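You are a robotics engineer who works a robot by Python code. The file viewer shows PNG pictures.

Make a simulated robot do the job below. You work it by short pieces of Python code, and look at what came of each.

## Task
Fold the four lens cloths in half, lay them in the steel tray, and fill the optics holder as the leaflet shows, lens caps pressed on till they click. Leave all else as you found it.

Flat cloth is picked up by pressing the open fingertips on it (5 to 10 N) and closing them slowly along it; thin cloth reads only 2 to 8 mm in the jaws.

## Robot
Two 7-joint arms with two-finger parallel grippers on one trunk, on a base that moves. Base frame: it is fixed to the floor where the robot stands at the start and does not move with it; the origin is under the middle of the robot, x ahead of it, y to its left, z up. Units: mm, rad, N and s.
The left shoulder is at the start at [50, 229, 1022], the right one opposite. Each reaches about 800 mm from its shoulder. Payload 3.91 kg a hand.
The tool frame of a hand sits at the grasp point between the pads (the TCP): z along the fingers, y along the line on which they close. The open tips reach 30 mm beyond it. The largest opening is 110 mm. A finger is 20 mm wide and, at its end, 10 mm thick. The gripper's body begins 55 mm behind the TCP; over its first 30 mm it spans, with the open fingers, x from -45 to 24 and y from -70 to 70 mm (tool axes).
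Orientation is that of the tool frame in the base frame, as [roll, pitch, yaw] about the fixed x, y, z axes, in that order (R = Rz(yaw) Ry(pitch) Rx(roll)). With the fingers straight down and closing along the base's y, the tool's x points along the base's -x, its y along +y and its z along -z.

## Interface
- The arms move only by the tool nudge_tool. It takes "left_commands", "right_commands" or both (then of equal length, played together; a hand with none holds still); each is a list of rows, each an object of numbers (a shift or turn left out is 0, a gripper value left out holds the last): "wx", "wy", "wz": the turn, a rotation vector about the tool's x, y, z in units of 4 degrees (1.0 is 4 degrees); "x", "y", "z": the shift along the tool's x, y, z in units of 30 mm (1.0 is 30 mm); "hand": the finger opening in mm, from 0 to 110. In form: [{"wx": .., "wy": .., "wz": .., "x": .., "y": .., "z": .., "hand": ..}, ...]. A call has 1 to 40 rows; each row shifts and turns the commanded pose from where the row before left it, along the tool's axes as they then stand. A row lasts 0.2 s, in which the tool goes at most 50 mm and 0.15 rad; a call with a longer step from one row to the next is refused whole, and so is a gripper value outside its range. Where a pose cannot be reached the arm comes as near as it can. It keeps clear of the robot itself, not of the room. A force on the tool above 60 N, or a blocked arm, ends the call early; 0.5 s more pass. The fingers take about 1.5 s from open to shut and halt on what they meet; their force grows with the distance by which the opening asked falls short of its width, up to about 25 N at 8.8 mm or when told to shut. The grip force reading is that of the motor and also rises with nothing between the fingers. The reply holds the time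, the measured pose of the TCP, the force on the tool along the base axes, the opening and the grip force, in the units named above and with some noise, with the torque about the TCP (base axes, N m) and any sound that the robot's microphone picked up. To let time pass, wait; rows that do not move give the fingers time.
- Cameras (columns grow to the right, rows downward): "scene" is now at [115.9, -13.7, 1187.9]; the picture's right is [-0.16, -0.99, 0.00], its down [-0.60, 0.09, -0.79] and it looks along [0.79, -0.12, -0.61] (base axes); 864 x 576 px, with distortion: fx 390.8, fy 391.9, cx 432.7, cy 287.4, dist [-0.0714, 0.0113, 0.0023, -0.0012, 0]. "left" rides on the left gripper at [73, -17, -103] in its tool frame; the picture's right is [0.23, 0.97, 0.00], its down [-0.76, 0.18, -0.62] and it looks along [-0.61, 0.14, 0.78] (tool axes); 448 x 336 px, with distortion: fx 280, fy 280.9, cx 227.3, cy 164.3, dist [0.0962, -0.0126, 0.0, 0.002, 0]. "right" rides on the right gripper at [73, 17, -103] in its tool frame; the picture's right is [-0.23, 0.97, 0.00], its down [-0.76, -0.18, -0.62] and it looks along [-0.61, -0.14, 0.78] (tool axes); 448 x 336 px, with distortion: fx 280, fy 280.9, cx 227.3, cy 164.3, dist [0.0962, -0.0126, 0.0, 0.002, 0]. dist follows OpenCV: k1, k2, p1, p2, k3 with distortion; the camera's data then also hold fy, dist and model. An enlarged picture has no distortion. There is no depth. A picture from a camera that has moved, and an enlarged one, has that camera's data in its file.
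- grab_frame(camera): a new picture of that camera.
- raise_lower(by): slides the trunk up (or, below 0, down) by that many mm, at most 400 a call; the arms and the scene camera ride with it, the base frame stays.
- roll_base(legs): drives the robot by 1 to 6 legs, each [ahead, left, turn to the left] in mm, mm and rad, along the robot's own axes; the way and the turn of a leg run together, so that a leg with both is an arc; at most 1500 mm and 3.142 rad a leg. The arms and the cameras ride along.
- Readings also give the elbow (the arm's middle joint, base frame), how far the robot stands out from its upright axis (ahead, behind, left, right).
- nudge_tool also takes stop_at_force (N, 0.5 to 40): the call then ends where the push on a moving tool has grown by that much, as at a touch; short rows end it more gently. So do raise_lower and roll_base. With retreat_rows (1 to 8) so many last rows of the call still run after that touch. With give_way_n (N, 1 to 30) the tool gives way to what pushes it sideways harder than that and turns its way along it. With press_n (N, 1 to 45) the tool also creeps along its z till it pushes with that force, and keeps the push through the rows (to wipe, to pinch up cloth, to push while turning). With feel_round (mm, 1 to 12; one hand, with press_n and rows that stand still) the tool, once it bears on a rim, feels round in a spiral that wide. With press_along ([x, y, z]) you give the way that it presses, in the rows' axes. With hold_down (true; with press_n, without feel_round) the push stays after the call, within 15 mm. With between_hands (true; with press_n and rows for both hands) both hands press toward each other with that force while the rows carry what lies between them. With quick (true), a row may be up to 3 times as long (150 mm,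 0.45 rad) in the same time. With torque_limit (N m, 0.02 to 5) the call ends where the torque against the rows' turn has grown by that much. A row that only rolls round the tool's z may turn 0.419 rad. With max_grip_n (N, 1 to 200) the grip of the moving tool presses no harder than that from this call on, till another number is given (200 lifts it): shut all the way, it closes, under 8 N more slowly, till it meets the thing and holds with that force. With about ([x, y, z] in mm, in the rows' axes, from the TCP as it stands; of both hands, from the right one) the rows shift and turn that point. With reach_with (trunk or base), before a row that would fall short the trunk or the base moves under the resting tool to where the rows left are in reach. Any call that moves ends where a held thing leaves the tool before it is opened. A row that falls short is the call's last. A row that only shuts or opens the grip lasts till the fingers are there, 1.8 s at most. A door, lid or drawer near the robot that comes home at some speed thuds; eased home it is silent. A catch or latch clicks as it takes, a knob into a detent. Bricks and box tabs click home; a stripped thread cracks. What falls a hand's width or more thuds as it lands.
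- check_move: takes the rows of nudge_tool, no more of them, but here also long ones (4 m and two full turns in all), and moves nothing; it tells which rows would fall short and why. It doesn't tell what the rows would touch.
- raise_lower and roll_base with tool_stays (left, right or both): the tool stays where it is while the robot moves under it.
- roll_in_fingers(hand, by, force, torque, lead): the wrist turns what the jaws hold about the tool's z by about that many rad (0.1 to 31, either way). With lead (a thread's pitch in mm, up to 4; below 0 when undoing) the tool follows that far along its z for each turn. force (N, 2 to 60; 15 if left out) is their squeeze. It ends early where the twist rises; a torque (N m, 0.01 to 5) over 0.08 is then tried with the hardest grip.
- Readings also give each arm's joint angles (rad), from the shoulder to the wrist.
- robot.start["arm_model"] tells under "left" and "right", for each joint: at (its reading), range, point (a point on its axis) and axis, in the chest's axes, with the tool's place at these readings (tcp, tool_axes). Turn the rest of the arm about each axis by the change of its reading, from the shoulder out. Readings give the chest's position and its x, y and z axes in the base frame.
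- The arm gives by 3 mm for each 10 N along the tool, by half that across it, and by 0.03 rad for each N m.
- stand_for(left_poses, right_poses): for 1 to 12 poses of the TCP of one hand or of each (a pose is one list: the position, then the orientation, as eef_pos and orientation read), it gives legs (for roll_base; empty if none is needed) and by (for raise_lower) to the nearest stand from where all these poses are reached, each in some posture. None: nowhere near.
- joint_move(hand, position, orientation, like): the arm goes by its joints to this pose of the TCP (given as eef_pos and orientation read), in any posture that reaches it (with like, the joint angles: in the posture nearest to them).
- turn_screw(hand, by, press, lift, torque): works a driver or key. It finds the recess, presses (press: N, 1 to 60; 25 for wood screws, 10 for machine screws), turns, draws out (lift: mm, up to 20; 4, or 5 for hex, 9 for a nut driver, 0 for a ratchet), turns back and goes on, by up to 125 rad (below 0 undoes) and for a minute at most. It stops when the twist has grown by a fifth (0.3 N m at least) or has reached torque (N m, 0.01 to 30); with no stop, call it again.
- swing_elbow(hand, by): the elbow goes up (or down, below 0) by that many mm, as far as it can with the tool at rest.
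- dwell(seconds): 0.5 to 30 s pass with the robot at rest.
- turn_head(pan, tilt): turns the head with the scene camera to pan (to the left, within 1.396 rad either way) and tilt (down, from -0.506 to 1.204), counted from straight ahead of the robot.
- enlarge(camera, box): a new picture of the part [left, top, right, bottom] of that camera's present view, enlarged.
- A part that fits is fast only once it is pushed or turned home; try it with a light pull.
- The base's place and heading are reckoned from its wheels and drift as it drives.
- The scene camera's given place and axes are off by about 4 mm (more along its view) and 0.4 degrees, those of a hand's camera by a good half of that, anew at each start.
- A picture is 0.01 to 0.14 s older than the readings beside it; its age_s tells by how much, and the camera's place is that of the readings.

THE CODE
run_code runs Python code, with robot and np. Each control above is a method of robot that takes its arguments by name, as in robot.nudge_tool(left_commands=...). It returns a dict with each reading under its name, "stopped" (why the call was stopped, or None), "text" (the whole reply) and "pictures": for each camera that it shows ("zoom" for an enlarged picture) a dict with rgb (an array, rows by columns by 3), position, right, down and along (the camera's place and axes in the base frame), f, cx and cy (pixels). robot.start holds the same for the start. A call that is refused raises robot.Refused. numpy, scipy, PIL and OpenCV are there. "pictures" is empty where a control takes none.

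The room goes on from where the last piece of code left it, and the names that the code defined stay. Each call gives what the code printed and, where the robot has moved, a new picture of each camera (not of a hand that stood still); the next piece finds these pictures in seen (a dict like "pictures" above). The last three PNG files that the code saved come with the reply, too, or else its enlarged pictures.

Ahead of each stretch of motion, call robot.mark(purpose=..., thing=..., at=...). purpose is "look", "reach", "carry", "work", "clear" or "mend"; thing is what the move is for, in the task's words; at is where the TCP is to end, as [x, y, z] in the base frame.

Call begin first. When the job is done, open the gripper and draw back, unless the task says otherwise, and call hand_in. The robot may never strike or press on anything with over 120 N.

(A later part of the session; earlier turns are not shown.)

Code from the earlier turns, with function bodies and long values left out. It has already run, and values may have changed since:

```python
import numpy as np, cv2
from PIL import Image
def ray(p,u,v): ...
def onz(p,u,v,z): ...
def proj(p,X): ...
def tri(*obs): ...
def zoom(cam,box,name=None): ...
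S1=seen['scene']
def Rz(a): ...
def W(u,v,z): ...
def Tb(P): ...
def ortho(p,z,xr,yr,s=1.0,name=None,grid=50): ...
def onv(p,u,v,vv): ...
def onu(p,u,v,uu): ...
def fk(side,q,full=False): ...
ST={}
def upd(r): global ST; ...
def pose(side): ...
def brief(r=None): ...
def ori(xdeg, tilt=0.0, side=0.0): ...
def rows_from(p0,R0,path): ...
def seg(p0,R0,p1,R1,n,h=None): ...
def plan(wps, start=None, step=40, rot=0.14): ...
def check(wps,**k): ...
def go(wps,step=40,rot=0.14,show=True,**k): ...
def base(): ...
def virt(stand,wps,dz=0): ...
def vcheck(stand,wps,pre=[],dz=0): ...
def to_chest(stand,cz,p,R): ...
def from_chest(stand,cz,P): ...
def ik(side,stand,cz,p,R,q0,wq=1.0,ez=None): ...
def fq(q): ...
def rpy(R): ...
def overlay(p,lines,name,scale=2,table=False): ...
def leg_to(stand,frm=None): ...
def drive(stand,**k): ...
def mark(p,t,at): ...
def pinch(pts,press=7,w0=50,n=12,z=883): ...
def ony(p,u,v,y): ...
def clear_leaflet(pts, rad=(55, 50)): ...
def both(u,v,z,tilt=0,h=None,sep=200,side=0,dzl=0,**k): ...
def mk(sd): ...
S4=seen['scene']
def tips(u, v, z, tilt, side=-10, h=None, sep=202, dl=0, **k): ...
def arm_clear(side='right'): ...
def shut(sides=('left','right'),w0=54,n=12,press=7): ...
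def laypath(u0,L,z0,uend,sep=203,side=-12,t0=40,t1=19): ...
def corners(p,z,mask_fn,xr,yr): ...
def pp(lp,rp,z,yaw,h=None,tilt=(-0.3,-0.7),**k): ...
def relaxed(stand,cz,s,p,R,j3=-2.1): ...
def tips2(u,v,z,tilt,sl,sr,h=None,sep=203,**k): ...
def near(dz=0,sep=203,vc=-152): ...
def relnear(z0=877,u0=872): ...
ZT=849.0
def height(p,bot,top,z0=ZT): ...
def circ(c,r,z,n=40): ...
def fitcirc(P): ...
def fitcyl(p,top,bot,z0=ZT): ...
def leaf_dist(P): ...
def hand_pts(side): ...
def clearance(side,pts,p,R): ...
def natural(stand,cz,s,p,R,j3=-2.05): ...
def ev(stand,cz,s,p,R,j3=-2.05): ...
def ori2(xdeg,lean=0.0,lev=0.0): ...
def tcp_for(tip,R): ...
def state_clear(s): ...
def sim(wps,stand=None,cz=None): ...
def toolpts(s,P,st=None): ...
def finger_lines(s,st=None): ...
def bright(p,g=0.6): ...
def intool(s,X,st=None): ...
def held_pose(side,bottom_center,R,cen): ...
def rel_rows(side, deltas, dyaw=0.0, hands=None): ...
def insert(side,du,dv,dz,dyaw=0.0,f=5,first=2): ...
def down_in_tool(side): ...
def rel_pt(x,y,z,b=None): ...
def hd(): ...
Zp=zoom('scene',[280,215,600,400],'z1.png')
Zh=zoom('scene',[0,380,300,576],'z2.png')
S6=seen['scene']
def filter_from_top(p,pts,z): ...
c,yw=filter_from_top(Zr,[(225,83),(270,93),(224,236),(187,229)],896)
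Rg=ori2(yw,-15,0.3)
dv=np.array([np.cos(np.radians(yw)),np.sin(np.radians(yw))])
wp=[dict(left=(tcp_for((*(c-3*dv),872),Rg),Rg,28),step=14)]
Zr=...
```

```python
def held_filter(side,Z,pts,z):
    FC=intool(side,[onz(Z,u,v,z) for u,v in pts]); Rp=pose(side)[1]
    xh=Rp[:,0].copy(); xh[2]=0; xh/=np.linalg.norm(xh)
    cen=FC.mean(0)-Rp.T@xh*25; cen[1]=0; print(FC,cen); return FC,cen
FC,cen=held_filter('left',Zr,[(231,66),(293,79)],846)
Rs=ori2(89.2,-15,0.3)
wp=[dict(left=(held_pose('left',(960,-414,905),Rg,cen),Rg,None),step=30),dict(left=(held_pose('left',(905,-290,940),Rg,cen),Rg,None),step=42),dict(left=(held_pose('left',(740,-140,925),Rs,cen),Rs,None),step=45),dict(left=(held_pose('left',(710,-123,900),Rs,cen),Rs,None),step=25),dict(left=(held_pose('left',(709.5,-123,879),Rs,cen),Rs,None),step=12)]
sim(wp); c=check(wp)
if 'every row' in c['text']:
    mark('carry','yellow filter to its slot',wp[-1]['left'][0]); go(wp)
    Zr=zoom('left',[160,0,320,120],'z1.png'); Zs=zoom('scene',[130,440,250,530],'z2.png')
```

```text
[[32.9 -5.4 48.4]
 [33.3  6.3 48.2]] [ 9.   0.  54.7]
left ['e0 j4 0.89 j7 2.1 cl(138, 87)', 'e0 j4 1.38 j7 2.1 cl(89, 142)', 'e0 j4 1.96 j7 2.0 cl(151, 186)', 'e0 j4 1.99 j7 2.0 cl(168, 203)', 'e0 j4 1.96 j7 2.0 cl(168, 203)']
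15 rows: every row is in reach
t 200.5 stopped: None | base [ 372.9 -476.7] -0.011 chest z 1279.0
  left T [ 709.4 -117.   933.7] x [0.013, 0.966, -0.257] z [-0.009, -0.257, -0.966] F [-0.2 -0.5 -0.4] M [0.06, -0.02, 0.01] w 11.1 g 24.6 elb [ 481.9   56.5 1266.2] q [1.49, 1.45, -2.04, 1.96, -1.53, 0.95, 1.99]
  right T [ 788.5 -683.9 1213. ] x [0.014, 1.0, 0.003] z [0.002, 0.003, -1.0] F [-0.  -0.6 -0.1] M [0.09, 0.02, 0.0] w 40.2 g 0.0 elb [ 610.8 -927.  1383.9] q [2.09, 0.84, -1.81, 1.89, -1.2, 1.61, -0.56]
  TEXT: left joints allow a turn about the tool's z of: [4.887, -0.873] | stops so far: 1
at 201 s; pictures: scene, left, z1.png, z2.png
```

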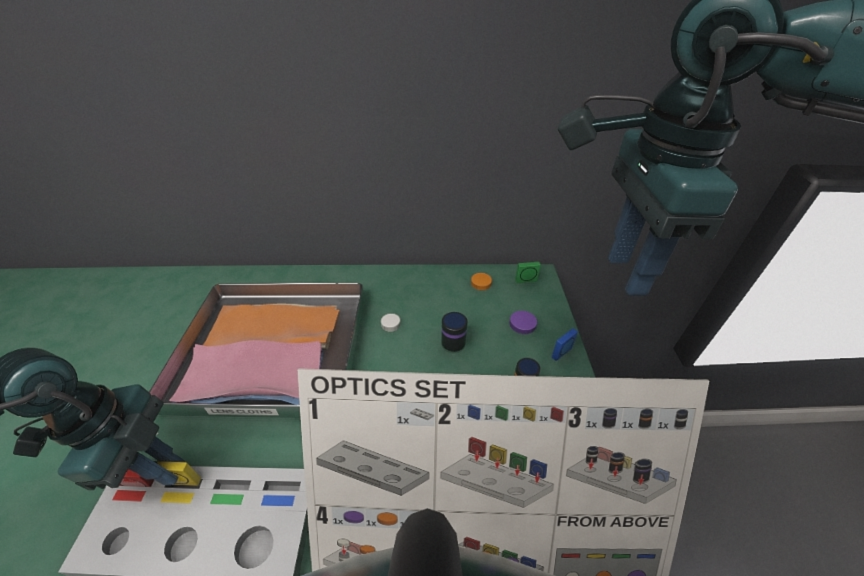

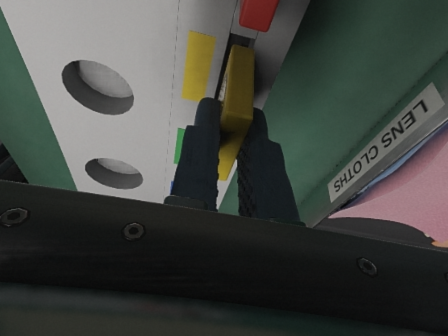

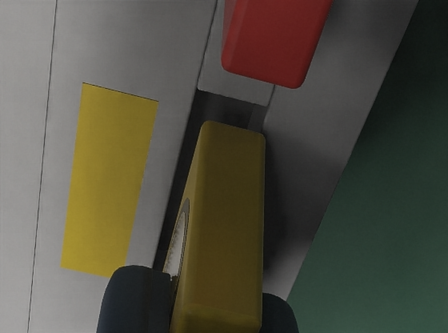

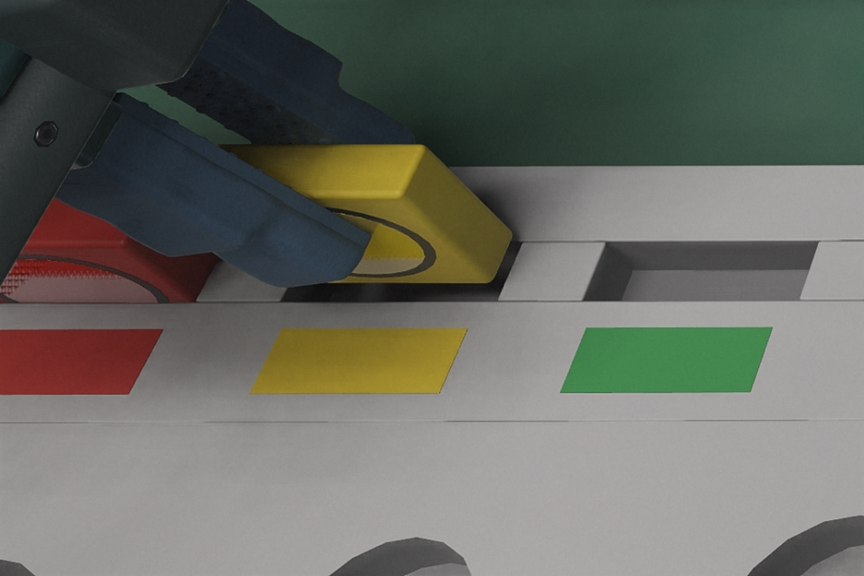

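```python
Lh=seen['left']
def edge_pts(p,guess,half=4):
    # refine points on a roughly vertical edge to sub-pixel
    g=cv2.GaussianBlur(p['rgb'].astype(np.float32),(0,0),0.8); out=[]
    for u,v in guess:
        prof=np.linalg.norm(g[v-1:v+2,u-half+1:u+half+2].mean(0)-g[v-1:v+2,u-half-1:u+half].mean(0),axis=1); k=int(np.clip(np.argmax(prof),1,len(prof)-2))
        a,b,c=prof[k-1:k+2]; out.append((u-half+k+0.5*(a-c)/(a-2*b+c+1e-9),v))
    return out
ne=edge_pts(Lh,[(18,50),(38,100),(58,150)],6); fe=edge_pts(Lh,[(300,20),(287,52),(272,88)],6); print(ne,fe)
for z in(869,871,873,875):
    N=np.array([Tb(onz(Lh,u,v,z))[:2] for u,v in ne]);F=np.array([Tb(onz(Lh,u,v,z))[:2] for u,v in fe])
    d=N[0]-N[-1]; d/=np.linalg.norm(d); n=np.array([d[1],-d[0]])
    sl=np.array([Tb(onz(Zr,u,v,z))[:2] for u,v in[(197,89),(269,106)]])
    print(z,'width',round(float((F.mean(0)-N.mean(0))@n),1),'yaw',round(np.degrees(np.arctan2(d[1],d[0])),1),'slot',sl.ravel(),'patch',np.linalg.norm(onz(Zr,83,83,z)-onz(Zr,61,267,z)).round(1))
fc=Tb(toolpts('left',FC)); print(fc,np.array([Tb(onz(Zr,u,v,fc[0,2])) for u,v in[(203,119),(266,133)]]))
print('scene slot',[Tb(onz(Zs,u,v,874))[:2] for u,v in[(498,301),(522,242)]],'filter',[[Tb(onz(Zs,u,v,z))[:2] for u,v in[(492,283),(513,234)]] for z in(880,882)])
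```

```text
[(np.float32(18.798834), 50), (np.float32(40.168736), 100), (np.float32(60.995228), 150)] [(np.float32(300.9131), 20), (np.float32(286.76135), 52), (np.float32(271.3111), 88)]
869 width 146.9 yaw 89.2 slot [702.2 -97.3 716.3 -97.2] patch 45.9
871 width 144.8 yaw 89.2 slot [702.1 -96.2 716.  -96.2] patch 45.3
873 width 142.8 yaw 89.2 slot [701.9 -95.1 715.7 -95.1] patch 44.7
875 width 140.8 yaw 89.2 slot [701.8 -94.  715.4 -94. ] patch 44.0
[[704.  -97.6 878.5]
 [715.7 -97.3 878.5]] [[703.9 -97.4 878.5]
 [715.8 -97.3 878.5]]
scene slot [array([ 703.2, -150.4]), array([ 716.7, -150.1])] filter [[array([ 704.9, -150.6]), array([ 716.2, -150.6])], [array([ 704.2, -151.8]), array([ 715.3, -151.7])]]
at 201 s; pictures: none, as the robot has not moved
```

```python
mark('carry','yellow filter into its slot',(708.3,-114.7,912))
z0=Tb(pose('left')[0])[2]
insert('left',-1.1,2.3,26,0,first=0.5); print('went down',z0-Tb(pose('left')[0])[2])
```

```text
t 203.4 stopped: stopped in row 11 (left hand): the force on the tool changed by as much as was asked; the commanded pose now lies on the row's line, as far along as the tool got | base [ 372.9 -476.7] -0.011 chest z 1278.9
  left T [ 708.  -115.3  911.5] x [0.014, 0.966, -0.257] z [-0.01, -0.257, -0.966] F [-0.7 -0.1  0.4] M [0.0, -0.02, 0.0] w 11.1 g 24.7 elb [ 491.    54.8 1260.9] q [1.44, 1.42, -2.06, 1.91, -1.54, 0.89, 1.97]
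  right T [ 788.3 -684.  1212.8] x [0.014, 1.0, 0.003] z [0.001, 0.003, -1.0] F [-0.  -0.5  0.1] M [0.07, 0.02, 0.0] w 40.2 g 0.1 elb [ 610.8 -927.  1383.9] q [2.09, 0.84, -1.81, 1.89, -1.2, 1.61, -0.56]
  TEXT: left joints allow a turn about the tool's z of: [4.887, -1.047] | stops so far: 1 | stopped in row 11 (left hand): the force on the tool changed by as much as was asked; the commanded pose now lies on the row's line, as far along as the tool got
went down 22.200000000000045
at 203 s; pictures: scene, left
```

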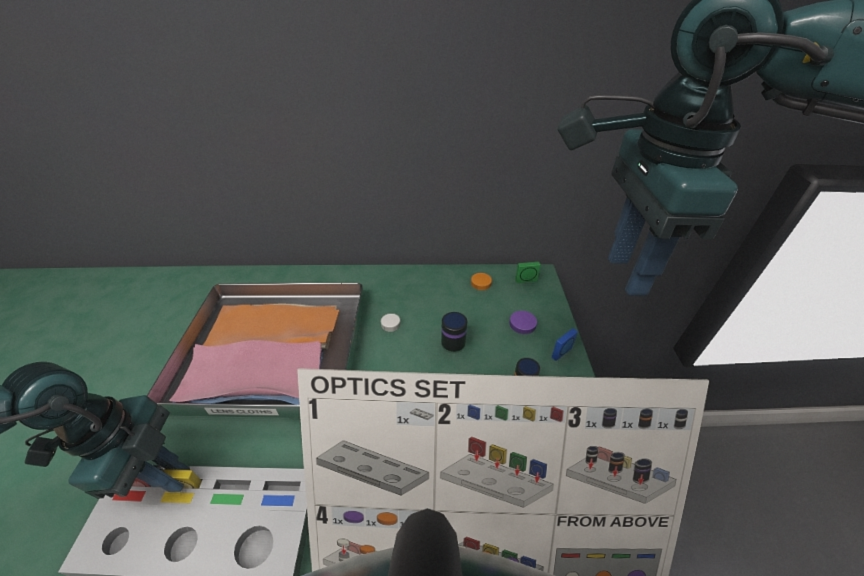

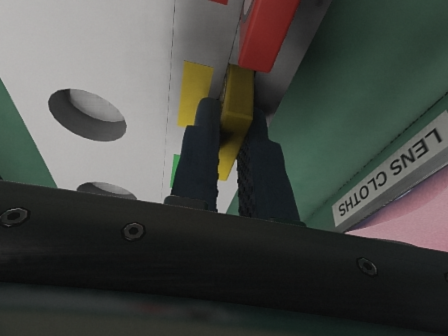

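```python
Rgreen=ori2(185.5,-15); Rblue=ori2(127,-15)
for stand in [(680,-1100,0.98),(660,-1090,0.9),(700,-1110,1.0),(660,-1110,1.0),(690,-1090,0.85)]:
    print(stand,'leg dist',round(np.hypot(stand[0]-565,stand[1]+735)))
    for s,nm,p,R in [('right','green',tcp_for((1179,-707,875),Rgreen),Rgreen),('right','green hover',tcp_for((1170,-707,930),Rgreen),Rgreen),('left','blue',tcp_for((962,-735,874),Rblue),Rblue),('right','travel',rel_pt(520,-130,1215,stand),ori(90+np.degrees(stand[2])))]:
        print('   ',s,nm,ev(stand,1279,s,p,R,-1.9))
```

```text
(680, -1100, 0.98) leg dist 383
    right green e0 j4 0.97 j2 0.32 j7 -1.5 cl (284, 350) elb [1126. -986. 1212.]
    right green hover e0 j4 1.12 j2 0.37 j7 -1.4 cl (285, 352) elb [1139. -993. 1247.]
    left blue e0 j4 1.28 j2 0.16 j7 2.3 cl (97, 15) elb [ 659. -661. 1219.]
    right travel e0 j4 1.38 j2 0.44 j7 -0.7 cl (327, 380) elb [ 1139. -1035.  1404.]
(660, -1090, 0.9) leg dist 367
    right green e0 j4 0.82 j2 0.20 j7 -1.6 cl (284, 350) elb [1091. -987. 1207.]
    right green hover e0 j4 0.99 j2 0.27 j7 -1.5 cl (285, 352) elb [1108. -996. 1243.]
    left blue e0 j4 1.31 j2 0.21 j7 2.4 cl (97, 19) elb [ 664. -643. 1223.]
    right travel e0 j4 1.38 j2 0.44 j7 -0.7 cl (338, 387) elb [ 1123. -1062.  1404.]
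(700, -1110, 1.0) leg dist 399
    right green e0 j4 1.00 j2 0.31 j7 -1.4 cl (284, 350) elb [1142. -985. 1212.]
    right green hover e0 j4 1.14 j2 0.35 j7 -1.4 cl (285, 352) elb [1155. -991. 1247.]
    left blue e0 j4 1.32 j2 0.22 j7 2.3 cl (97, 9) elb [ 655. -666. 1211.]
    right travel e0 j4 1.38 j2 0.44 j7 -0.7 cl (337, 391) elb [ 1158. -1036.  1404.]
(660, -1110, 1.0) leg dist 387
    right green e0 j4 0.87 j2 0.31 j7 -1.5 cl (284, 350) elb [1102. -986. 1210.]
    right green hover e0 j4 1.03 j2 0.37 j7 -1.5 cl (285, 352) elb [1118. -995. 1245.]
    left blue e0 j4 1.12 j2 0.08 j7 2.2 cl (97, 5) elb [ 652. -687. 1205.]
    right travel e0 j4 1.38 j2 0.44 j7 -0.7 cl (305, 356) elb [ 1118. -1036.  1404.]
(690, -1090, 0.85) leg dist 376
    right green e0 j4 0.83 j2 0.12 j7 -1.5 cl (284, 350) elb [1107. -989. 1205.]
    right green hover e0 j4 1.00 j2 0.17 j7 -1.5 cl (285, 352) elb [1123. -996. 1242.]
    left blue e0 j4 1.50 j2 0.39 j7 2.5 cl (97, 11) elb [ 663. -620. 1211.]
    right travel e0 j4 1.38 j2 0.44 j7 -0.7 cl (380, 428) elb [ 1154. -1085.  1404.]
at 203 s; pictures: none, as the robot has not moved
```

```python
for stand in [(680,-1100,0.98),(660,-1090,0.9),(690,-1050,0.9),(700,-1040,1.0),(640,-1080,0.8)]:
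    print(stand,'leg dist',round(np.hypot(stand[0]-565,stand[1]+735)))
    for s,nm,p,R in [('left','blue flip',(961,-733,874),ori2(-53,-15)),('left','blue 0',(961,-733,874),ori2(127,0)),('left','pcap',(1042,-672,852),ori2(60,0)),('right','green',(1179,-707,875),Rgreen),('right','ocap',(1170,-598,852),ori2(180,-15))]:
        print('   ',s,nm,ev(stand,1279,s,tcp_for(p,R),R,-1.9),'|',ev(stand,1279,s,tcp_for(p,R),R,-2.2).split('cl')[1])
print('front');
for s,nm,p,R in [('right','blue',(961,-733,874),ori2(127,-15)),('right','ol',(898,-640,880),ori2(90,0)),('right','pl',(990,-526,885),ori2(90,0)),('left','wl',(836,-474,876),ori2(90,-10)),('left','wl',(836,-474,876),ori2(180,10)),('left','wl',(836,-474,876),ori2(135,0)),('left','wc',(1045,-398,852),ori2(180,-22)),('left','wc',(1045,-398,852),ori2(150,-22)),('right','pc',(1042,-672,852),ori2(180,-22))]:
    print('   ',s,nm,ev(base(),1279,s,tcp_for(p,R),R,-1.9),'|',ev(base(),1279,s,tcp_for(p,R),R,-2.2).split('cl')[1])
```

```text
(680, -1100, 0.98) leg dist 383
    left blue flip e0 j4 1.13 j2 -0.10 j7 -0.6 cl (146, 25) elb [ 724. -713. 1198.] |  (146, 75) elb [ 747. -724. 1247.]
    left blue 0 e0 j4 1.24 j2 0.05 j7 2.5 cl (120, 22) elb [ 688. -681. 1209.] |  (120, 66) elb [ 714. -691. 1260.]
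    left pcap e9 j4 0.24 j2 -0.37 j7 0.7 cl (202, 30) elb [ 772. -786. 1176.] |  (202, 32) elb [ 772. -783. 1180.]
    right green e0 j4 0.97 j2 0.32 j7 -1.5 cl (284, 350) elb [1126. -986. 1212.] |  (284, 350) elb [1118. -969. 1244.]
    right ocap e44 j4 0.13 j2 -0.16 j7 -1.7 cl (268, 275) elb [ 999. -911. 1176.] |  (268, 275) elb [ 999. -911. 1176.]
(660, -1090, 0.9) leg dist 367
    left blue flip e0 j4 1.13 j2 -0.07 j7 -0.5 cl (146, 26) elb [ 728. -700. 1200.] |  (146, 76) elb [ 750. -712. 1248.]
    left blue 0 e0 j4 1.26 j2 0.09 j7 2.5 cl (120, 24) elb [ 692. -665. 1210.] |  (120, 68) elb [ 717. -676. 1261.]
    left pcap e4 j4 0.17 j2 -0.37 j7 0.7 cl (202, 29) elb [ 777. -784. 1175.] |  (202, 30) elb [ 776. -781. 1178.]
    right green e0 j4 0.82 j2 0.20 j7 -1.6 cl (284, 350) elb [1091. -987. 1207.] |  (284, 350) elb [1084. -972. 1234.]
    right ocap e58 j4 0.13 j2 -0.20 j7 -1.8 cl (268, 266) elb [ 982. -922. 1177.] |  (268, 266) elb [ 982. -922. 1177.]
(690, -1050, 0.9) leg dist 339
    left blue flip e0 j4 1.35 j2 -0.02 j7 -0.4 cl (146, 27) elb [ 747. -650. 1196.] |  (146, 89) elb [ 776. -665. 1258.]
    left blue 0 e0 j4 1.48 j2 0.15 j7 2.7 cl (120, 25) elb [ 708. -616. 1207.] |  (120, 81) elb [ 739. -629. 1268.]
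    left pcap e0 j4 0.81 j2 -0.11 j7 1.1 cl (202, 28) elb [ 765. -672. 1189.] |  (202, 58) elb [ 780. -679. 1220.]
    right green e0 j4 1.18 j2 0.36 j7 -1.4 cl (284, 350) elb [1152. -983. 1215.] |  (284, 350) elb [1144. -962. 1254.]
    right ocap e18 j4 0.13 j2 -0.22 j7 -1.8 cl (268, 269) elb [1005. -881. 1173.] |  (268, 270) elb [1006. -881. 1173.]
(700, -1040, 1.0) leg dist 334
    left blue flip e0 j4 1.31 j2 -0.12 j7 -0.4 cl (146, 21) elb [ 740. -659. 1192.] |  (146, 85) elb [ 769. -673. 1254.]
    left blue 0 e0 j4 1.43 j2 0.04 j7 2.7 cl (120, 21) elb [ 703. -624. 1203.] |  (120, 78) elb [ 735. -637. 1267.]
    left pcap e0 j4 0.73 j2 -0.24 j7 1.1 cl (202, 24) elb [ 764. -687. 1185.] |  (202, 52) elb [ 777. -692. 1213.]
    right green e0 j4 1.38 j2 0.55 j7 -1.2 cl (284, 350) elb [1187. -975. 1220.] |  (284, 350) elb [1179. -951. 1262.]
    right ocap e0 j4 0.55 j2 0.05 j7 -1.5 cl (268, 326) elb [1078. -871. 1185.] |  (268, 324) elb [1072. -862. 1202.]
(640, -1080, 0.8) leg dist 353
    left blue flip e0 j4 1.16 j2 -0.00 j7 -0.5 cl (146, 29) elb [ 734. -683. 1202.] |  (146, 80) elb [ 756. -697. 1250.]
    left blue 0 e0 j4 1.30 j2 0.16 j7 2.6 cl (120, 27) elb [ 698. -646. 1212.] |  (120, 71) elb [ 723. -659. 1263.]
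    left pcap e0 j4 0.32 j2 -0.25 j7 0.8 cl (202, 22) elb [ 772. -750. 1179.] |  (202, 30) elb [ 776. -752. 1187.]
    right green e0 j4 0.54 j2 0.02 j7 -1.8 cl (284, 331) elb [1038. -980. 1197.] |  (284, 329) elb [1034. -971. 1213.]
    right ocap e76 j4 0.13 j2 -0.26 j7 -1.8 cl (268, 255) elb [ 961. -936. 1179.] |  (268, 255) elb [ 961. -936. 1179.]
front
    right blue e0 j4 1.09 j2 0.47 j7 -1.5 cl (121, 36) elb [ 697. -832. 1217.] |  (121, 55) elb [ 710. -816. 1250.]
    right ol e0 j4 1.27 j2 0.46 j7 -0.7 cl (76, 35) elb [ 700. -829. 1225.] |  (76, 60) elb [ 713. -809. 1266.]
    right pl e9 j4 0.13 j2 -0.24 j7 -1.2 cl (162, 15) elb [ 705. -616. 1192.] |  (162, 15) elb [ 705. -616. 1192.]
    left wl e0 j4 1.42 j2 0.25 j7 2.8 cl (6, 20) elb [ 728. -193. 1234.] |  (6, 31) elb [ 734. -212. 1266.]
    left wl e0 j4 1.14 j2 0.10 j7 -2.1 cl (4, 21) elb [ 728. -239. 1210.] |  (4, 43) elb [ 735. -262. 1254.]
    left wl e0 j4 1.34 j2 0.17 j7 -2.7 cl (0, 13) elb [ 728. -219. 1213.] |  (0, 34) elb [ 736. -247. 1266.]
    left wc e0 j4 0.51 j2 -0.01 j7 -2.4 cl (119, 9) elb [ 718. -272. 1178.] |  (119, 16) elb [ 722. -280. 1193.]
    left wc e3 j4 0.43 j2 0.00 j7 3.0 cl (119, 23) elb [ 722. -267. 1187.] |  (119, 29) elb [ 725. -267. 1197.]
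    right pc e0 j4 0.72 j2 0.27 j7 -2.5 cl (127, 10) elb [ 710. -774. 1189.] |  (127, 29) elb [ 718. -762. 1211.]
at 203 s; pictures: none, as the robot has not moved
```

```python
def leaf_dist(P):
    P=np.atleast_2d(P); u=P[:,0]+0.045*(-333-P[:,1]); z=P[:,2]
    T=np.array([[588,850],[735,1119],[785,850]],float); Q=np.stack([u,z],1); d=np.full(len(P),1e9); ins=np.ones(len(P),bool)
    for i in range(3):
        a,b=T[i],T[(i+1)%3]; e=b-a; t=np.clip((Q-a)@e/(e@e),0,1); d=np.minimum(d,np.linalg.norm(Q-(a+t[:,None]*e),axis=1)); ins&=((Q-a)@np.array([e[1],-e[0]]))>0
    d[ins]=0; dv=np.maximum(np.maximum(P[:,1]+331,-775-P[:,1]),0)
    return np.hypot(d,dv)
def legs_for(stands):
    b=base(); L=[]
    for s in stands: L.append(leg_to(s,b)); b=np.array(s,float)
    return L
def trace(L):
    b=base().copy(); out=[]
    for a,l,t in L:
        for k in range(50):
            b[:2]+=(Rz(b[2]+t/100)@[a/50,l/50,0])[:2]; b[2]+=t/50; out.append(b.copy())
    return np.array(out)
CORNER=(690,-1060,0.93)
T=trace(legs_for([(170,-720,0.2),(370,-1110,0.65),CORNER])); d=np.hypot(T[:,0]-565,T[:,1]+735); print(d[::10].round(),T[-1])
p,R=pose('left'); p=Tb(p)
mark('clear','yellow filter',rel_pt(450,170,1215))
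r=upd(robot.nudge_tool(left_commands=[dict(hand=28.0)]))
wp=[dict(left=(p+[0,3,50],R,32),right=(Tb(pose('right')[0]),pose('right')[1],None),step=25),dict(left=(np.array([740,-130,1130]),ori(5),36),right=(rel_pt(455,-190,1215),ori(110),55)),dict(left=(rel_pt(450,190,1215),ori(-100),36),right=(rel_pt(500,-160,1215),ori(130),70))]
sim(wp); c=check(wp)
if 'every row' in c['text']:
    go(wp); Zs=zoom('scene',[90,440,250,560],'z1.png')
```

```text
[321. 319. 326. 343. 368. 393. 375. 369. 376. 396. 420. 392. 370. 355.
 347.] [  690.  -1060.      0.9]
left ['e0 j4 1.99 j7 2.0 cl(173, 208)', 'e0 j4 2.10 j7 0.8 cl(149, 198)', 'e0 j4 1.75 j7 -0.7 cl(154, 195)']
right ['e0 j4 1.89 j7 -0.6 cl(149, 183)', 'e0 j4 1.73 j7 -1.0 cl(154, 199)', 'e0 j4 1.51 j7 -1.4 cl(172, 208)']
28 rows: every row is in reach
t 210.2 stopped: None | base [ 372.9 -476.7] -0.011 chest z 1279.4
  left T [ 825.6 -290.3 1215.2] x [-0.167, -0.986, 0.002] z [-0.004, -0.001, -1.0] F [0.1 0.2 0. ] M [-0.04, 0.02, 0.0] w 36.2 g 0.1 elb [ 654.2  -50.9 1349.1] q [1.87, 0.77, -1.56, 1.75, -1.32, 1.74, -0.72]
  right T [ 871.3 -641.2 1215.1] x [-0.645, 0.764, -0.002] z [0.003, -0.001, -1.0] F [-0.4 -0.2 -0.2] M [0.04, -0.05, -0.01] w 70.2 g 0.0 elb [ 669.8 -863.5 1376. ] q [1.95, 0.58, -1.73, 1.5, -1.26, 1.64, -1.38]
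  TEXT: left joints allow a turn about the tool's z of: [2.269, -3.84] | right joints allow a turn about the tool's z of: [4.712, -1.571] | stops so far: 1
at 210 s; pictures: scene, right, left, z1.png
```

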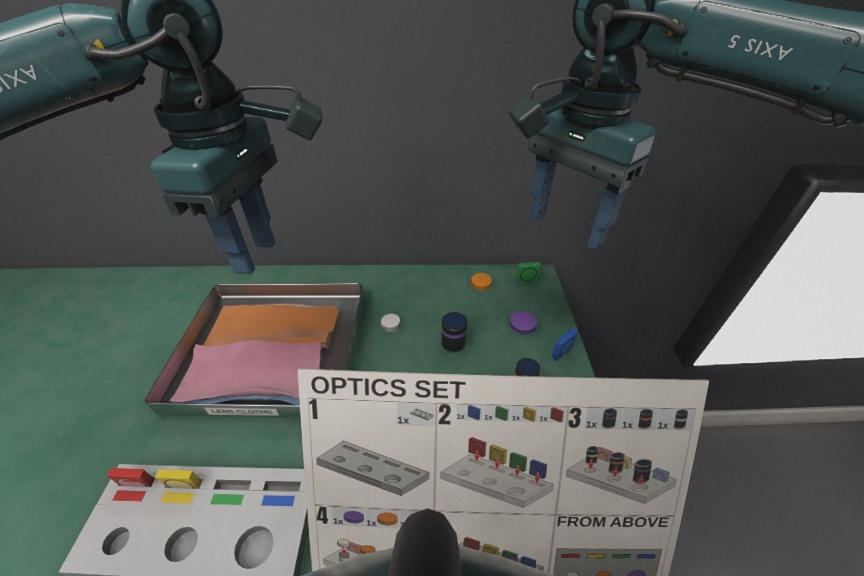

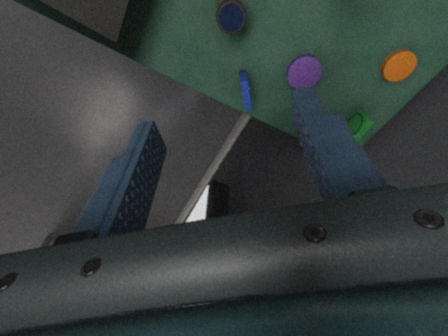

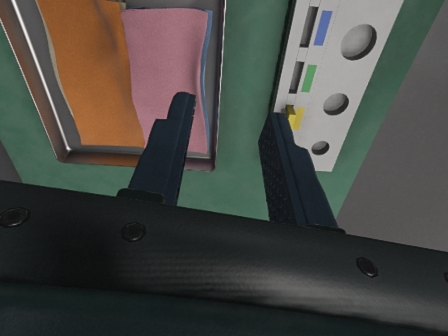

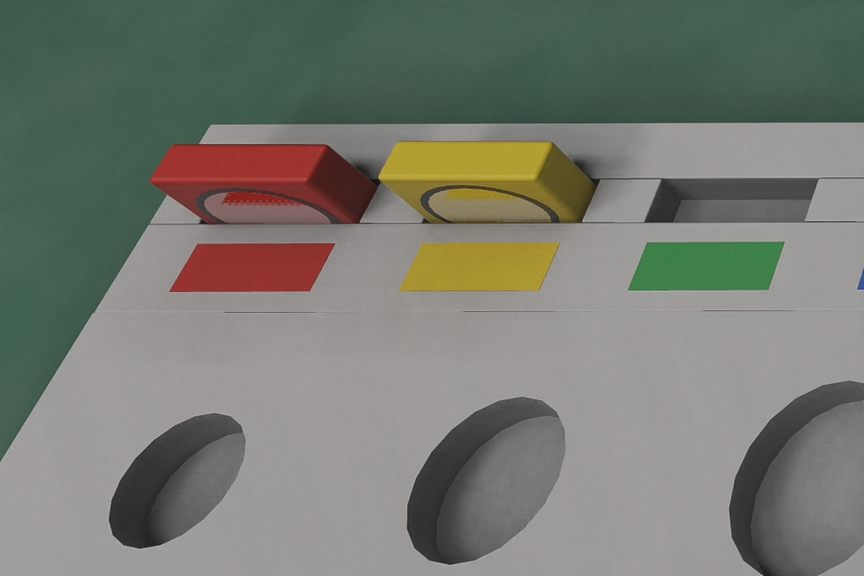

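```python
L=legs_for([(130,-690,0.15),(360,-1120,0.65),CORNER]); T=trace(L); d=np.hypot(T[:,0]-565,T[:,1]+735); print(d[::10].round())
mark('reach','green and blue filters',rel_pt(500,-160,1215,CORNER))
r=upd(robot.roll_base(legs=L)); brief()
```

```text
[322. 328. 345. 371. 403. 434. 408. 394. 396. 411. 433. 402. 377. 359.
 349.]
t 219.1 stopped: None | base [  684. -1052.] 0.932 chest z 1279.5
  left T [ 797.6 -578.1 1215.5] x [0.701, -0.713, 0.002] z [0.0, -0.003, -1.0] F [-0.1  0.2  0.4] M [-0.03, -0.02, 0.0] w 36.2 g 0.0 elb [ 501.8 -576.7 1349.1] q [1.87, 0.77, -1.56, 1.75, -1.32, 1.74, -0.72]
  right T [1108.9 -747.9 1215. ] x [-0.997, -0.071, 0.002] z [-0.002, -0.001, -1.0] F [ 0.7 -0.3  0. ] M [0.04, 0.1, 0.0] w 70.2 g 0.1 elb [ 1168.9 -1041.5  1376.1] q [1.95, 0.58, -1.73, 1.5, -1.26, 1.65, -1.38]
  TEXT: stops so far: 1
at 219 s; pictures: scene, right, left
```

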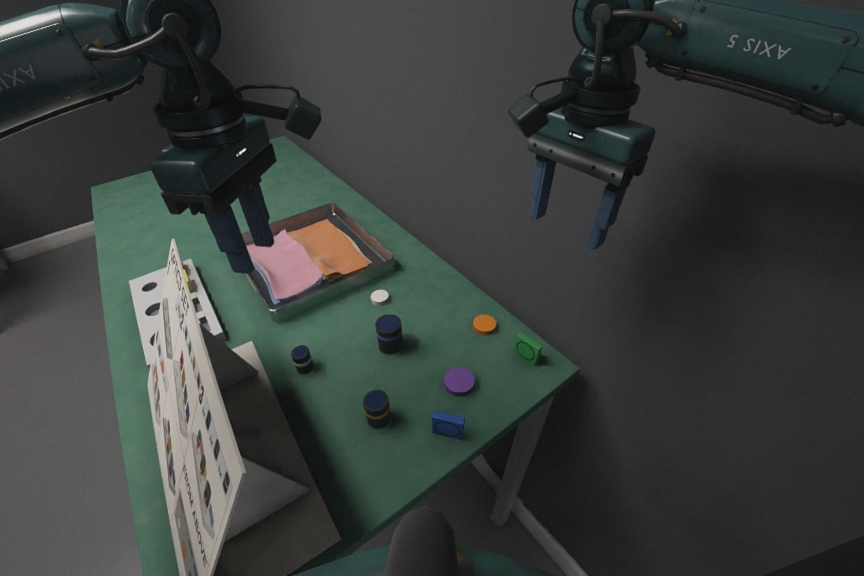

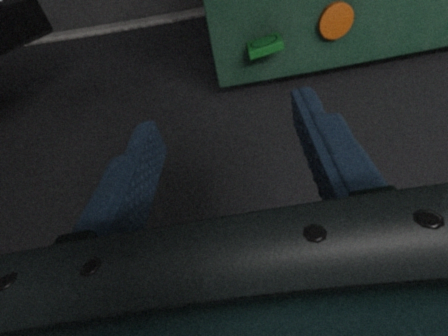

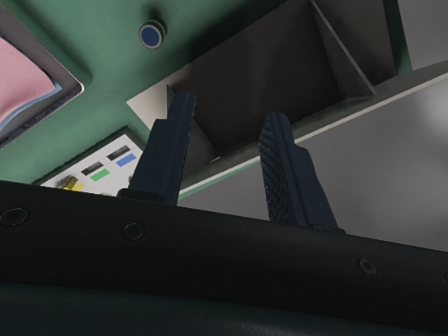

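```python
S7=seen['scene']
Zg=zoom('scene',[465,305,585,385],'z1.png'); Zb=zoom('scene',[350,355,490,448],'z2.png')
print('table corner',Tb(onz(S7,579,371,ZT)),'edge',Tb(onz(S7,342,556,ZT)))
print('leaflet top corners',Tb(onz(S7,245,470,1115)),Tb(onz(S7,174,239,1115)),'base',Tb(onz(S7,341,540,851)),Tb(onz(S7,251,341,851)),'gussets',Tb(onz(S7,310,490,851)),Tb(onz(S7,258,373,851)))
print('baseboard',Tb(onz(S7,560,565,0)),Tb(onz(S7,578,565,80)),Tb(onz(seen['right'],100,34,0)))
ortho(S7,ZT,(720,1290),(-810,-330),1.6,'a.png');
```

```text
table corner [1229.  -776.3  849. ] edge [ 739.1 -779.7  849. ]
leaflet top corners [ 707.1 -758.5 1115. ] [ 723. -344. 1115.] base [ 746.9 -762.6  851. ] [ 762.5 -339.7  851. ] gussets [ 740.7 -677.2  851. ] [ 748.4 -425.5  851. ]
baseboard [1260.4 -952.9    0. ] [1274.7 -987.2   80. ] [ 1280.4 -1329.1     0. ]
at 219 s; pictures: z1.png, z2.png, a.png
```

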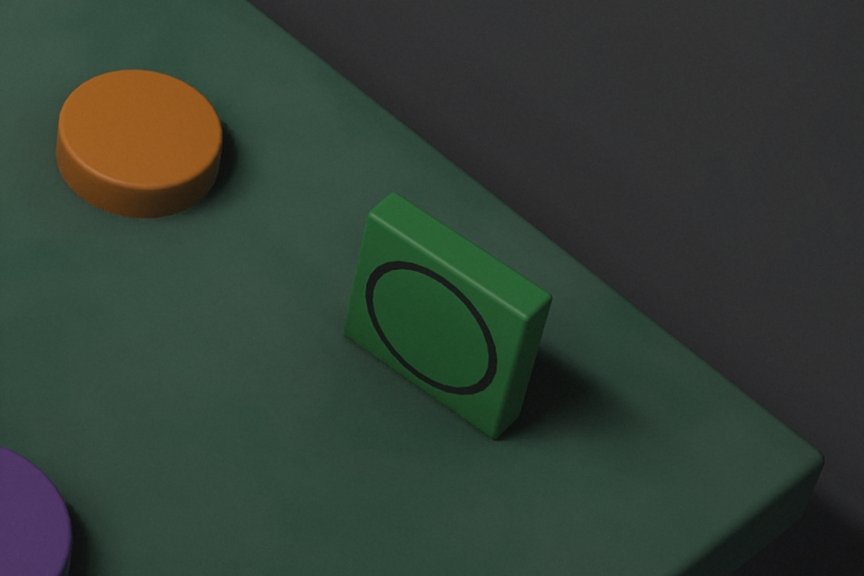

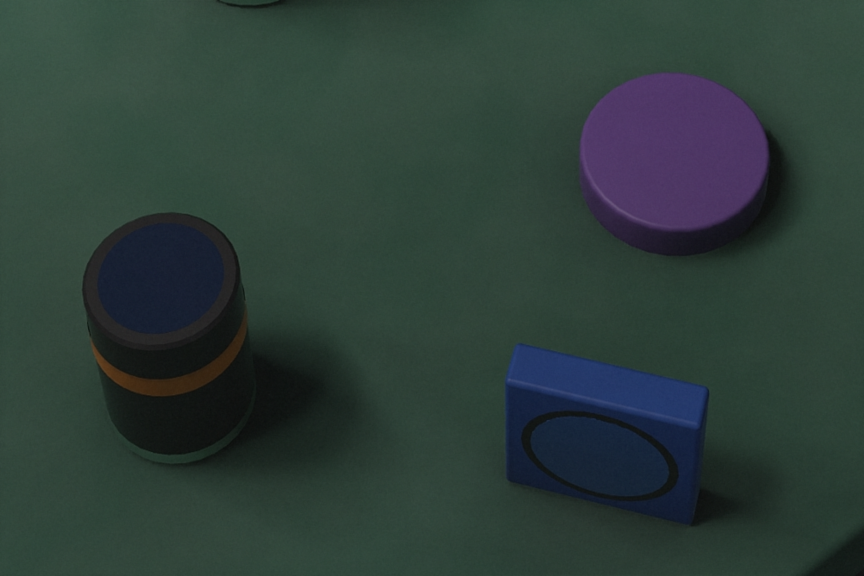

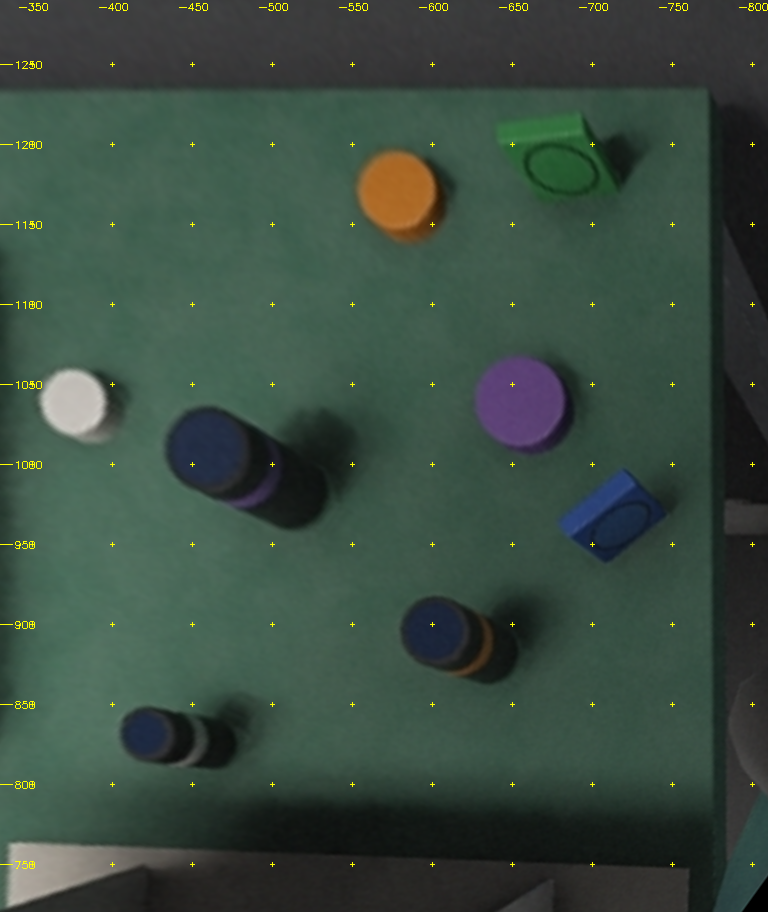

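```python
cg,yg=filter_from_top(Zg,[(368,214),(392,192),(552,297),(527,319)],ZT+50); print(cg,yg)
cb,yb=filter_from_top(Zb,[(506,380),(518,343),(710,386),(702,428)],ZT+50); print(cb,yb)
Rg=ori2(yg+90,-15)
wp=[dict(right=(tcp_for((cg[0]-12,cg[1]-5,1040),Rg),ori2(yg+90,-10),70)),dict(right=(tcp_for((cg[0]+3,cg[1],916),Rg),Rg,70),step=30)]
sim(wp); q,e,pts=ik('right',base(),1279,*wp[-1]['right'][:2],np.array(ST['right_joint angles'])); print(pts[3]); c=check(wp)
if 'every row' in c['text']:
    mark('reach','green filter',wp[-1]['right'][0]); go(wp)
    Zr=zoom('right',[110,0,350,180],'z1.png')
```

```text
corners [[1162.1, -670.2], [1172.7, -668.5], [1179.1, -717.6], [1168.6, -718.7]] len 49.2 thick 10.8
[1170.6 -693.8] 97.48858354396464
corners [[937.7, -709.8], [946.3, -703.4], [977.4, -741.5], [968.5, -748.9]] len 49.5 thick 10.7
[ 957.5 -725.9] 128.74455663500422
right ['e0 j4 1.38 j7 -1.4 cl(304, 375)', 'e0 j4 1.23 j7 -1.4 cl(284, 352)']
[1151.8 -971.7 1255.2]
9 rows: every row is in reach
t 221.4 stopped: None | base [  684.3 -1051.9] 0.932 chest z 1279.8
  left T [ 797.6 -578.  1215.6] x [0.701, -0.713, 0.002] z [0.0, -0.003, -1.0] F [-0.4  0.5  0.4] M [-0.07, -0.06, 0.0] w 36.2 g 0.1 elb [ 501.8 -576.7 1349.1] q [1.87, 0.77, -1.56, 1.75, -1.32, 1.74, -0.72]
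  right T [1166.4 -694.9  944.7] x [-0.958, -0.126, -0.259] z [0.257, 0.032, -0.966] F [ 0.6 -0.3  0.1] M [0.04, 0.1, -0.01] w 70.2 g 0.1 elb [1148.2 -972.8 1252.9] q [1.51, 0.37, -1.99, 1.21, -1.75, 1.17, -1.4]
  TEXT: right joints allow a turn about the tool's z of: [4.538, -1.571] | stops so far: 1
at 221 s; pictures: scene, right, z1.png
```

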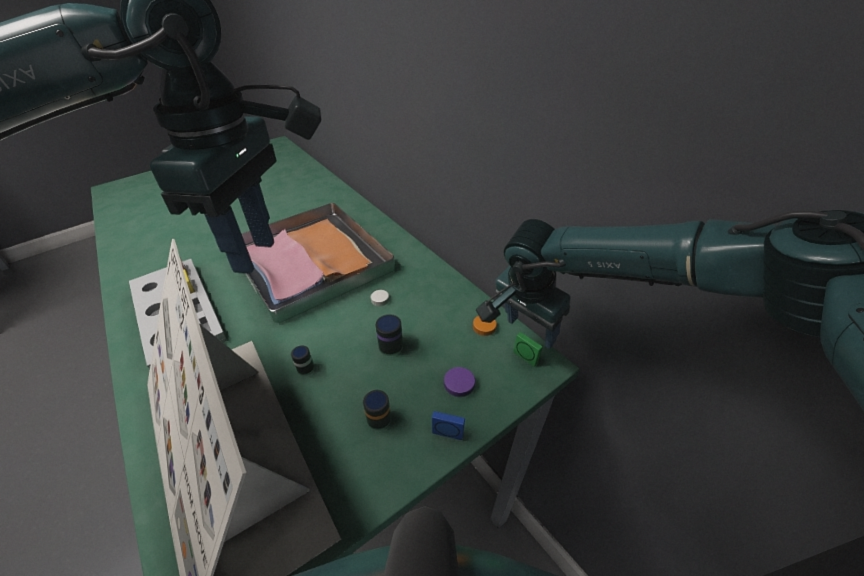

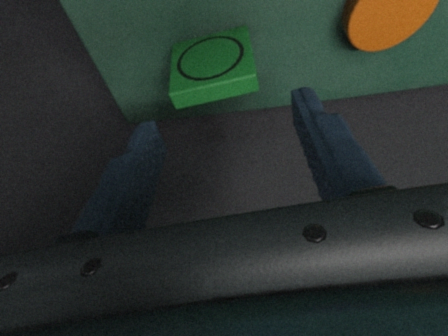

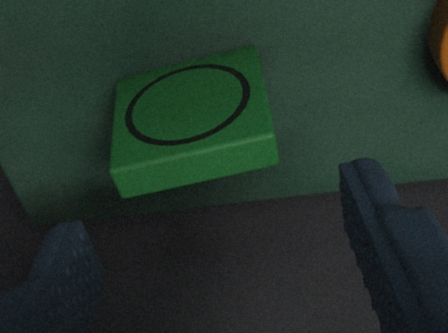

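```python
def rfix(p):
    q=dict(p); R=pose('right')[1]; q['position']=np.array(p['position'])+R@np.array([2.0,1.8,0]); return q
c,yw=filter_from_top(rfix(Zr),[(275,137),(279,163),(122,198),(110,172)],897.5); print(c,yw)
Rg=ori2(yw+90,-15); dx=np.array([np.cos(np.radians(yw+90)),np.sin(np.radians(yw+90))])
wp=[dict(right=(tcp_for((*(c-3*dx),905),Rg),Rg,66),step=14),dict(right=(tcp_for((*(c-3*dx),874),Rg),Rg,62),step=16)]
if abs(yw-97)<3 and np.linalg.norm(c-cg)<10:
    mark('reach','green filter',wp[-1]['right'][0]); go(wp)
    r=upd(robot.nudge_tool(right_commands=[dict(hand=0.0)])); brief(); PICKR=dict(ST)
    Zr=zoom('right',[140,10,320,145],'z1.png')
```

```text
corners [[1161.0, -673.1], [1170.4, -671.9], [1177.4, -721.4], [1166.9, -722.5]] len 49.8 thick 9.5
[1168.9 -697.2] 97.37038561180844
t 222.6 stopped: None | base [  684.3 -1051.9] 0.932 chest z 1279.8
  left T [ 797.5 -578.  1215.6] x [0.701, -0.713, 0.002] z [0.0, -0.003, -1.0] F [-0.5  0.1 -0.1] M [-0.02, -0.07, 0.0] w 36.2 g 0.1 elb [ 501.8 -576.7 1349.1] q [1.87, 0.77, -1.56, 1.75, -1.32, 1.74, -0.72]
  right T [1164.  -697.4  903.6] x [-0.957, -0.126, -0.26] z [0.258, 0.032, -0.966] F [ 0.6 -0.3  0.2] M [0.04, 0.08, -0.02] w 62.1 g 0.1 elb [1140.6 -967.8 1229. ] q [1.43, 0.34, -2.01, 1.15, -1.78, 1.1, -1.39]
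  TEXT: right joints allow a turn about the tool's z of: [4.538, -1.571] | stops so far: 1
t 223.7 stopped: None | base [  684.3 -1051.9] 0.932 chest z 1279.7
  left T [ 797.6 -578.  1215.5] x [0.701, -0.713, 0.002] z [0.0, -0.003, -1.0] F [-0.5  0.3  0.2] M [-0.05, -0.07, 0.0] w 36.2 g 0.1 elb [ 501.8 -576.7 1349.1] q [1.87, 0.77, -1.56, 1.75, -1.32, 1.74, -0.72]
  right T [1164.1 -697.5  903.7] x [-0.957, -0.126, -0.26] z [0.258, 0.03, -0.966] F [ 0.5 -0.2  0.1] M [0.03, 0.09, -0.02] w 48.9 g 25.3 elb [1141.5 -967.5 1229. ] q [1.43, 0.34, -2.01, 1.15, -1.78, 1.1, -1.39]
  TEXT: right joints allow a turn about the tool's z of: [4.538, -1.571] | stops so far: 1
at 224 s; pictures: scene, right, z1.png
```

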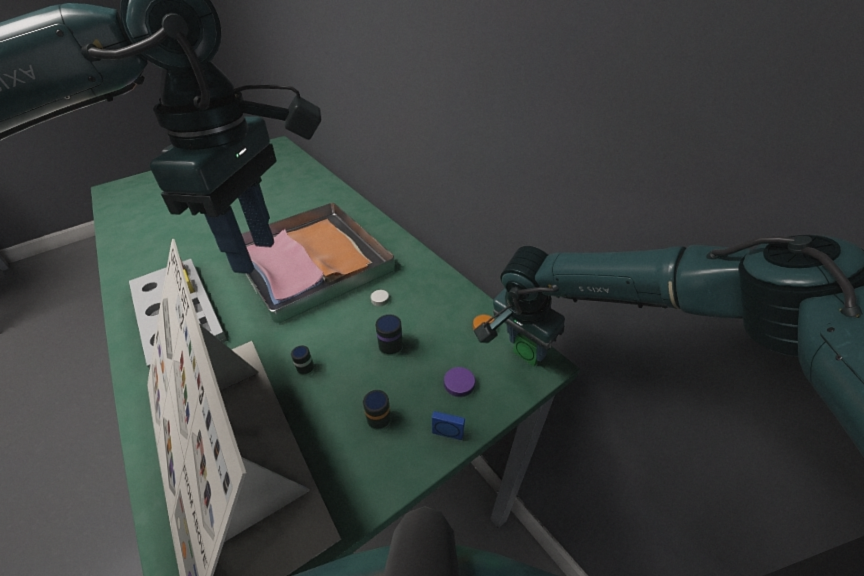

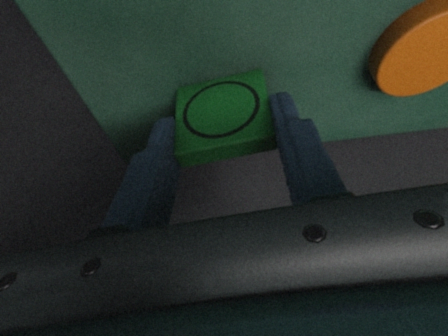

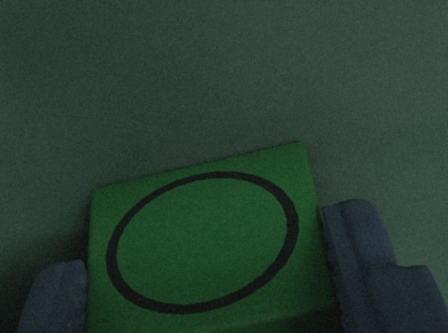

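```python
FG=intool('right',[onz(rfix(Zr),93,189,847.5),onz(rfix(Zr),303,141,847.5)]); print(FG); RG_pick=pose('right')[1].copy(); Rgreen=Rg.copy()
Rb=ori2(yb-180,-15,-0.0); db=np.array([np.cos(np.radians(yb-180)),np.sin(np.radians(yb-180))])
pl,Rl=pose('left'); pr,Rr=pose('right'); pr=Tb(pr)
wp=[dict(right=(pr+[-3,0,70],Rgreen,None),left=((830,-610,1200),ori2(yb-180,-4),36),step=35),
    dict(right=((1135,-720,1215),Rgreen,None),left=((915,-685,1130),ori2(yb-180,-12),36),step=45),
    dict(left=(tcp_for((*(cb-3*db),985),Rb),Rb,36),right=((1135,-720,1215),Rgreen,None),step=35)]
sim(wp); c=check(wp)
if 'every row' in c['text']:
    mark('reach','blue filter',wp[-1]['left'][0]); go(wp); print(state_clear('left'))
    upd(robot.swing_elbow(hand='left',by=60)); brief(); print(state_clear('left'))
```

```text
[[ 14.6 -24.7  54.4]
 [ 14.7  25.4  54.2]]
left ['e0 j4 1.78 j7 -0.7 cl(142, 188)', 'e0 j4 1.66 j7 -0.4 cl(142, 164)', 'e0 j4 1.47 j7 -0.4 cl(161, 101)']
right ['e0 j4 1.31 j7 -1.4 cl(285, 352)', 'e0 j4 1.48 j7 -1.4 cl(325, 398)', 'e0 j4 1.48 j7 -1.4 cl(325, 398)']
13 rows: every row is in reach
t 226.8 stopped: None | base [  684.3 -1051.9] 0.932 chest z 1279.9
  left T [ 960.5 -730.2 1013.9] x [0.609, -0.75, -0.257] z [-0.161, 0.201, -0.966] F [-0.6  0.3  0.5] M [-0.07, -0.09, -0.02] w 36.2 g 0.1 elb [ 730.  -641.9 1276.2] q [1.57, -0.01, -1.84, 1.45, -1.63, 1.55, -0.35]
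  right T [1134.6 -721.2 1214.5] x [-0.959, -0.125, -0.255] z [0.252, 0.039, -0.967] F [ 0.5 -0.3 -0.4] M [0.03, 0.07, -0.02] w 48.9 g 25.0 elb [ 1156.9 -1020.8  1387. ] q [1.98, 0.5, -1.79, 1.48, -1.47, 1.62, -1.41]
  TEXT: left joints allow a turn about the tool's z of: [2.618, -3.316] | right joints allow a turn about the tool's z of: [4.363, -1.571] | stops so far: 1
(161, 102)
t 227.9 stopped: None | base [  684.3 -1051.9] 0.932 chest z 1279.2
  left T [ 960.4 -729.8 1013.7] x [0.608, -0.752, -0.255] z [-0.159, 0.199, -0.967] F [-0.6  0.5  0.6] M [-0.1, -0.08, -0.02] w 36.2 g 0.1 elb [ 746.4 -665.9 1339.9] q [1.8, -0.1, -2.12, 1.45, -1.34, 1.29, -0.38]
  right T [1134.6 -721.2 1214.5] x [-0.959, -0.125, -0.255] z [0.252, 0.039, -0.967] F [ 0.5 -0.5 -0.6] M [0.07, 0.08, 0.01] w 48.9 g 25.2 elb [ 1156.  -1021.1  1389. ] q [1.99, 0.5, -1.81, 1.47, -1.46, 1.61, -1.42]
  TEXT: stops so far: 1
(161, 149)
at 228 s; pictures: scene, right, left
```

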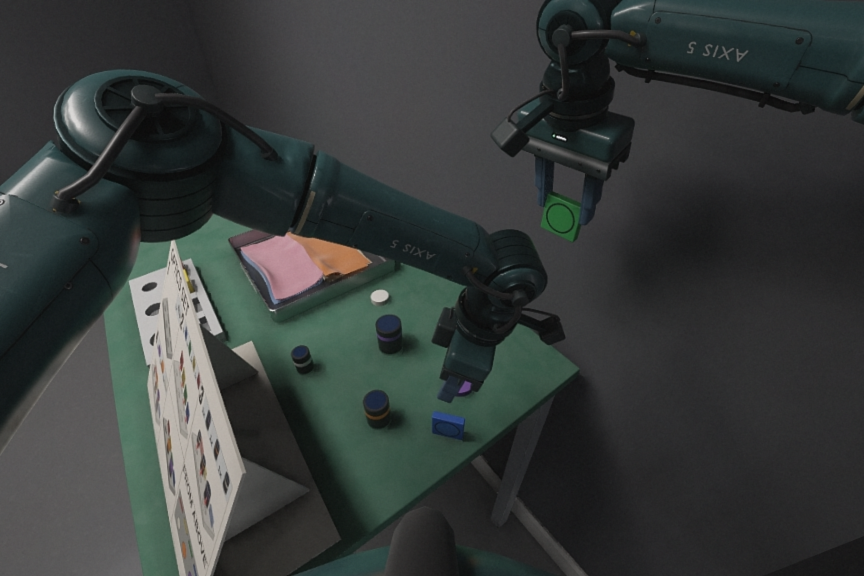

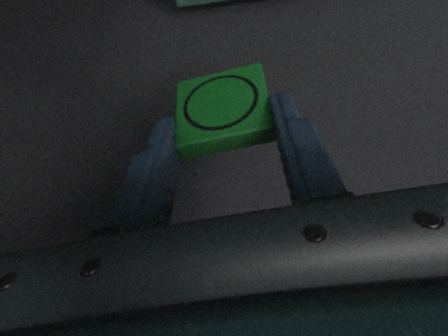

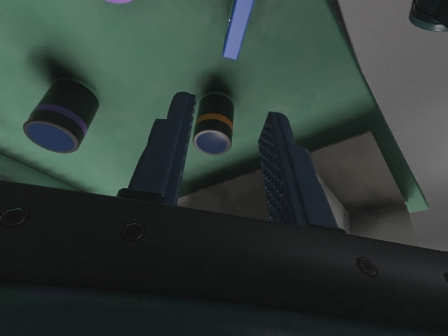

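```python
Zr2=zoom('right',[160,45,300,175]); Image.fromarray(cv2.resize(bright(Zr2,0.6)['rgb'],None,fx=2,fy=2,interpolation=cv2.INTER_CUBIC)).save('z1.png')
Zs2=zoom('scene',[510,160,630,260],'z2.png')
print(Zr2['rgb'].shape)
```

```text
(333, 448, 3)
at 228 s; pictures: z1.png, z2.png
```

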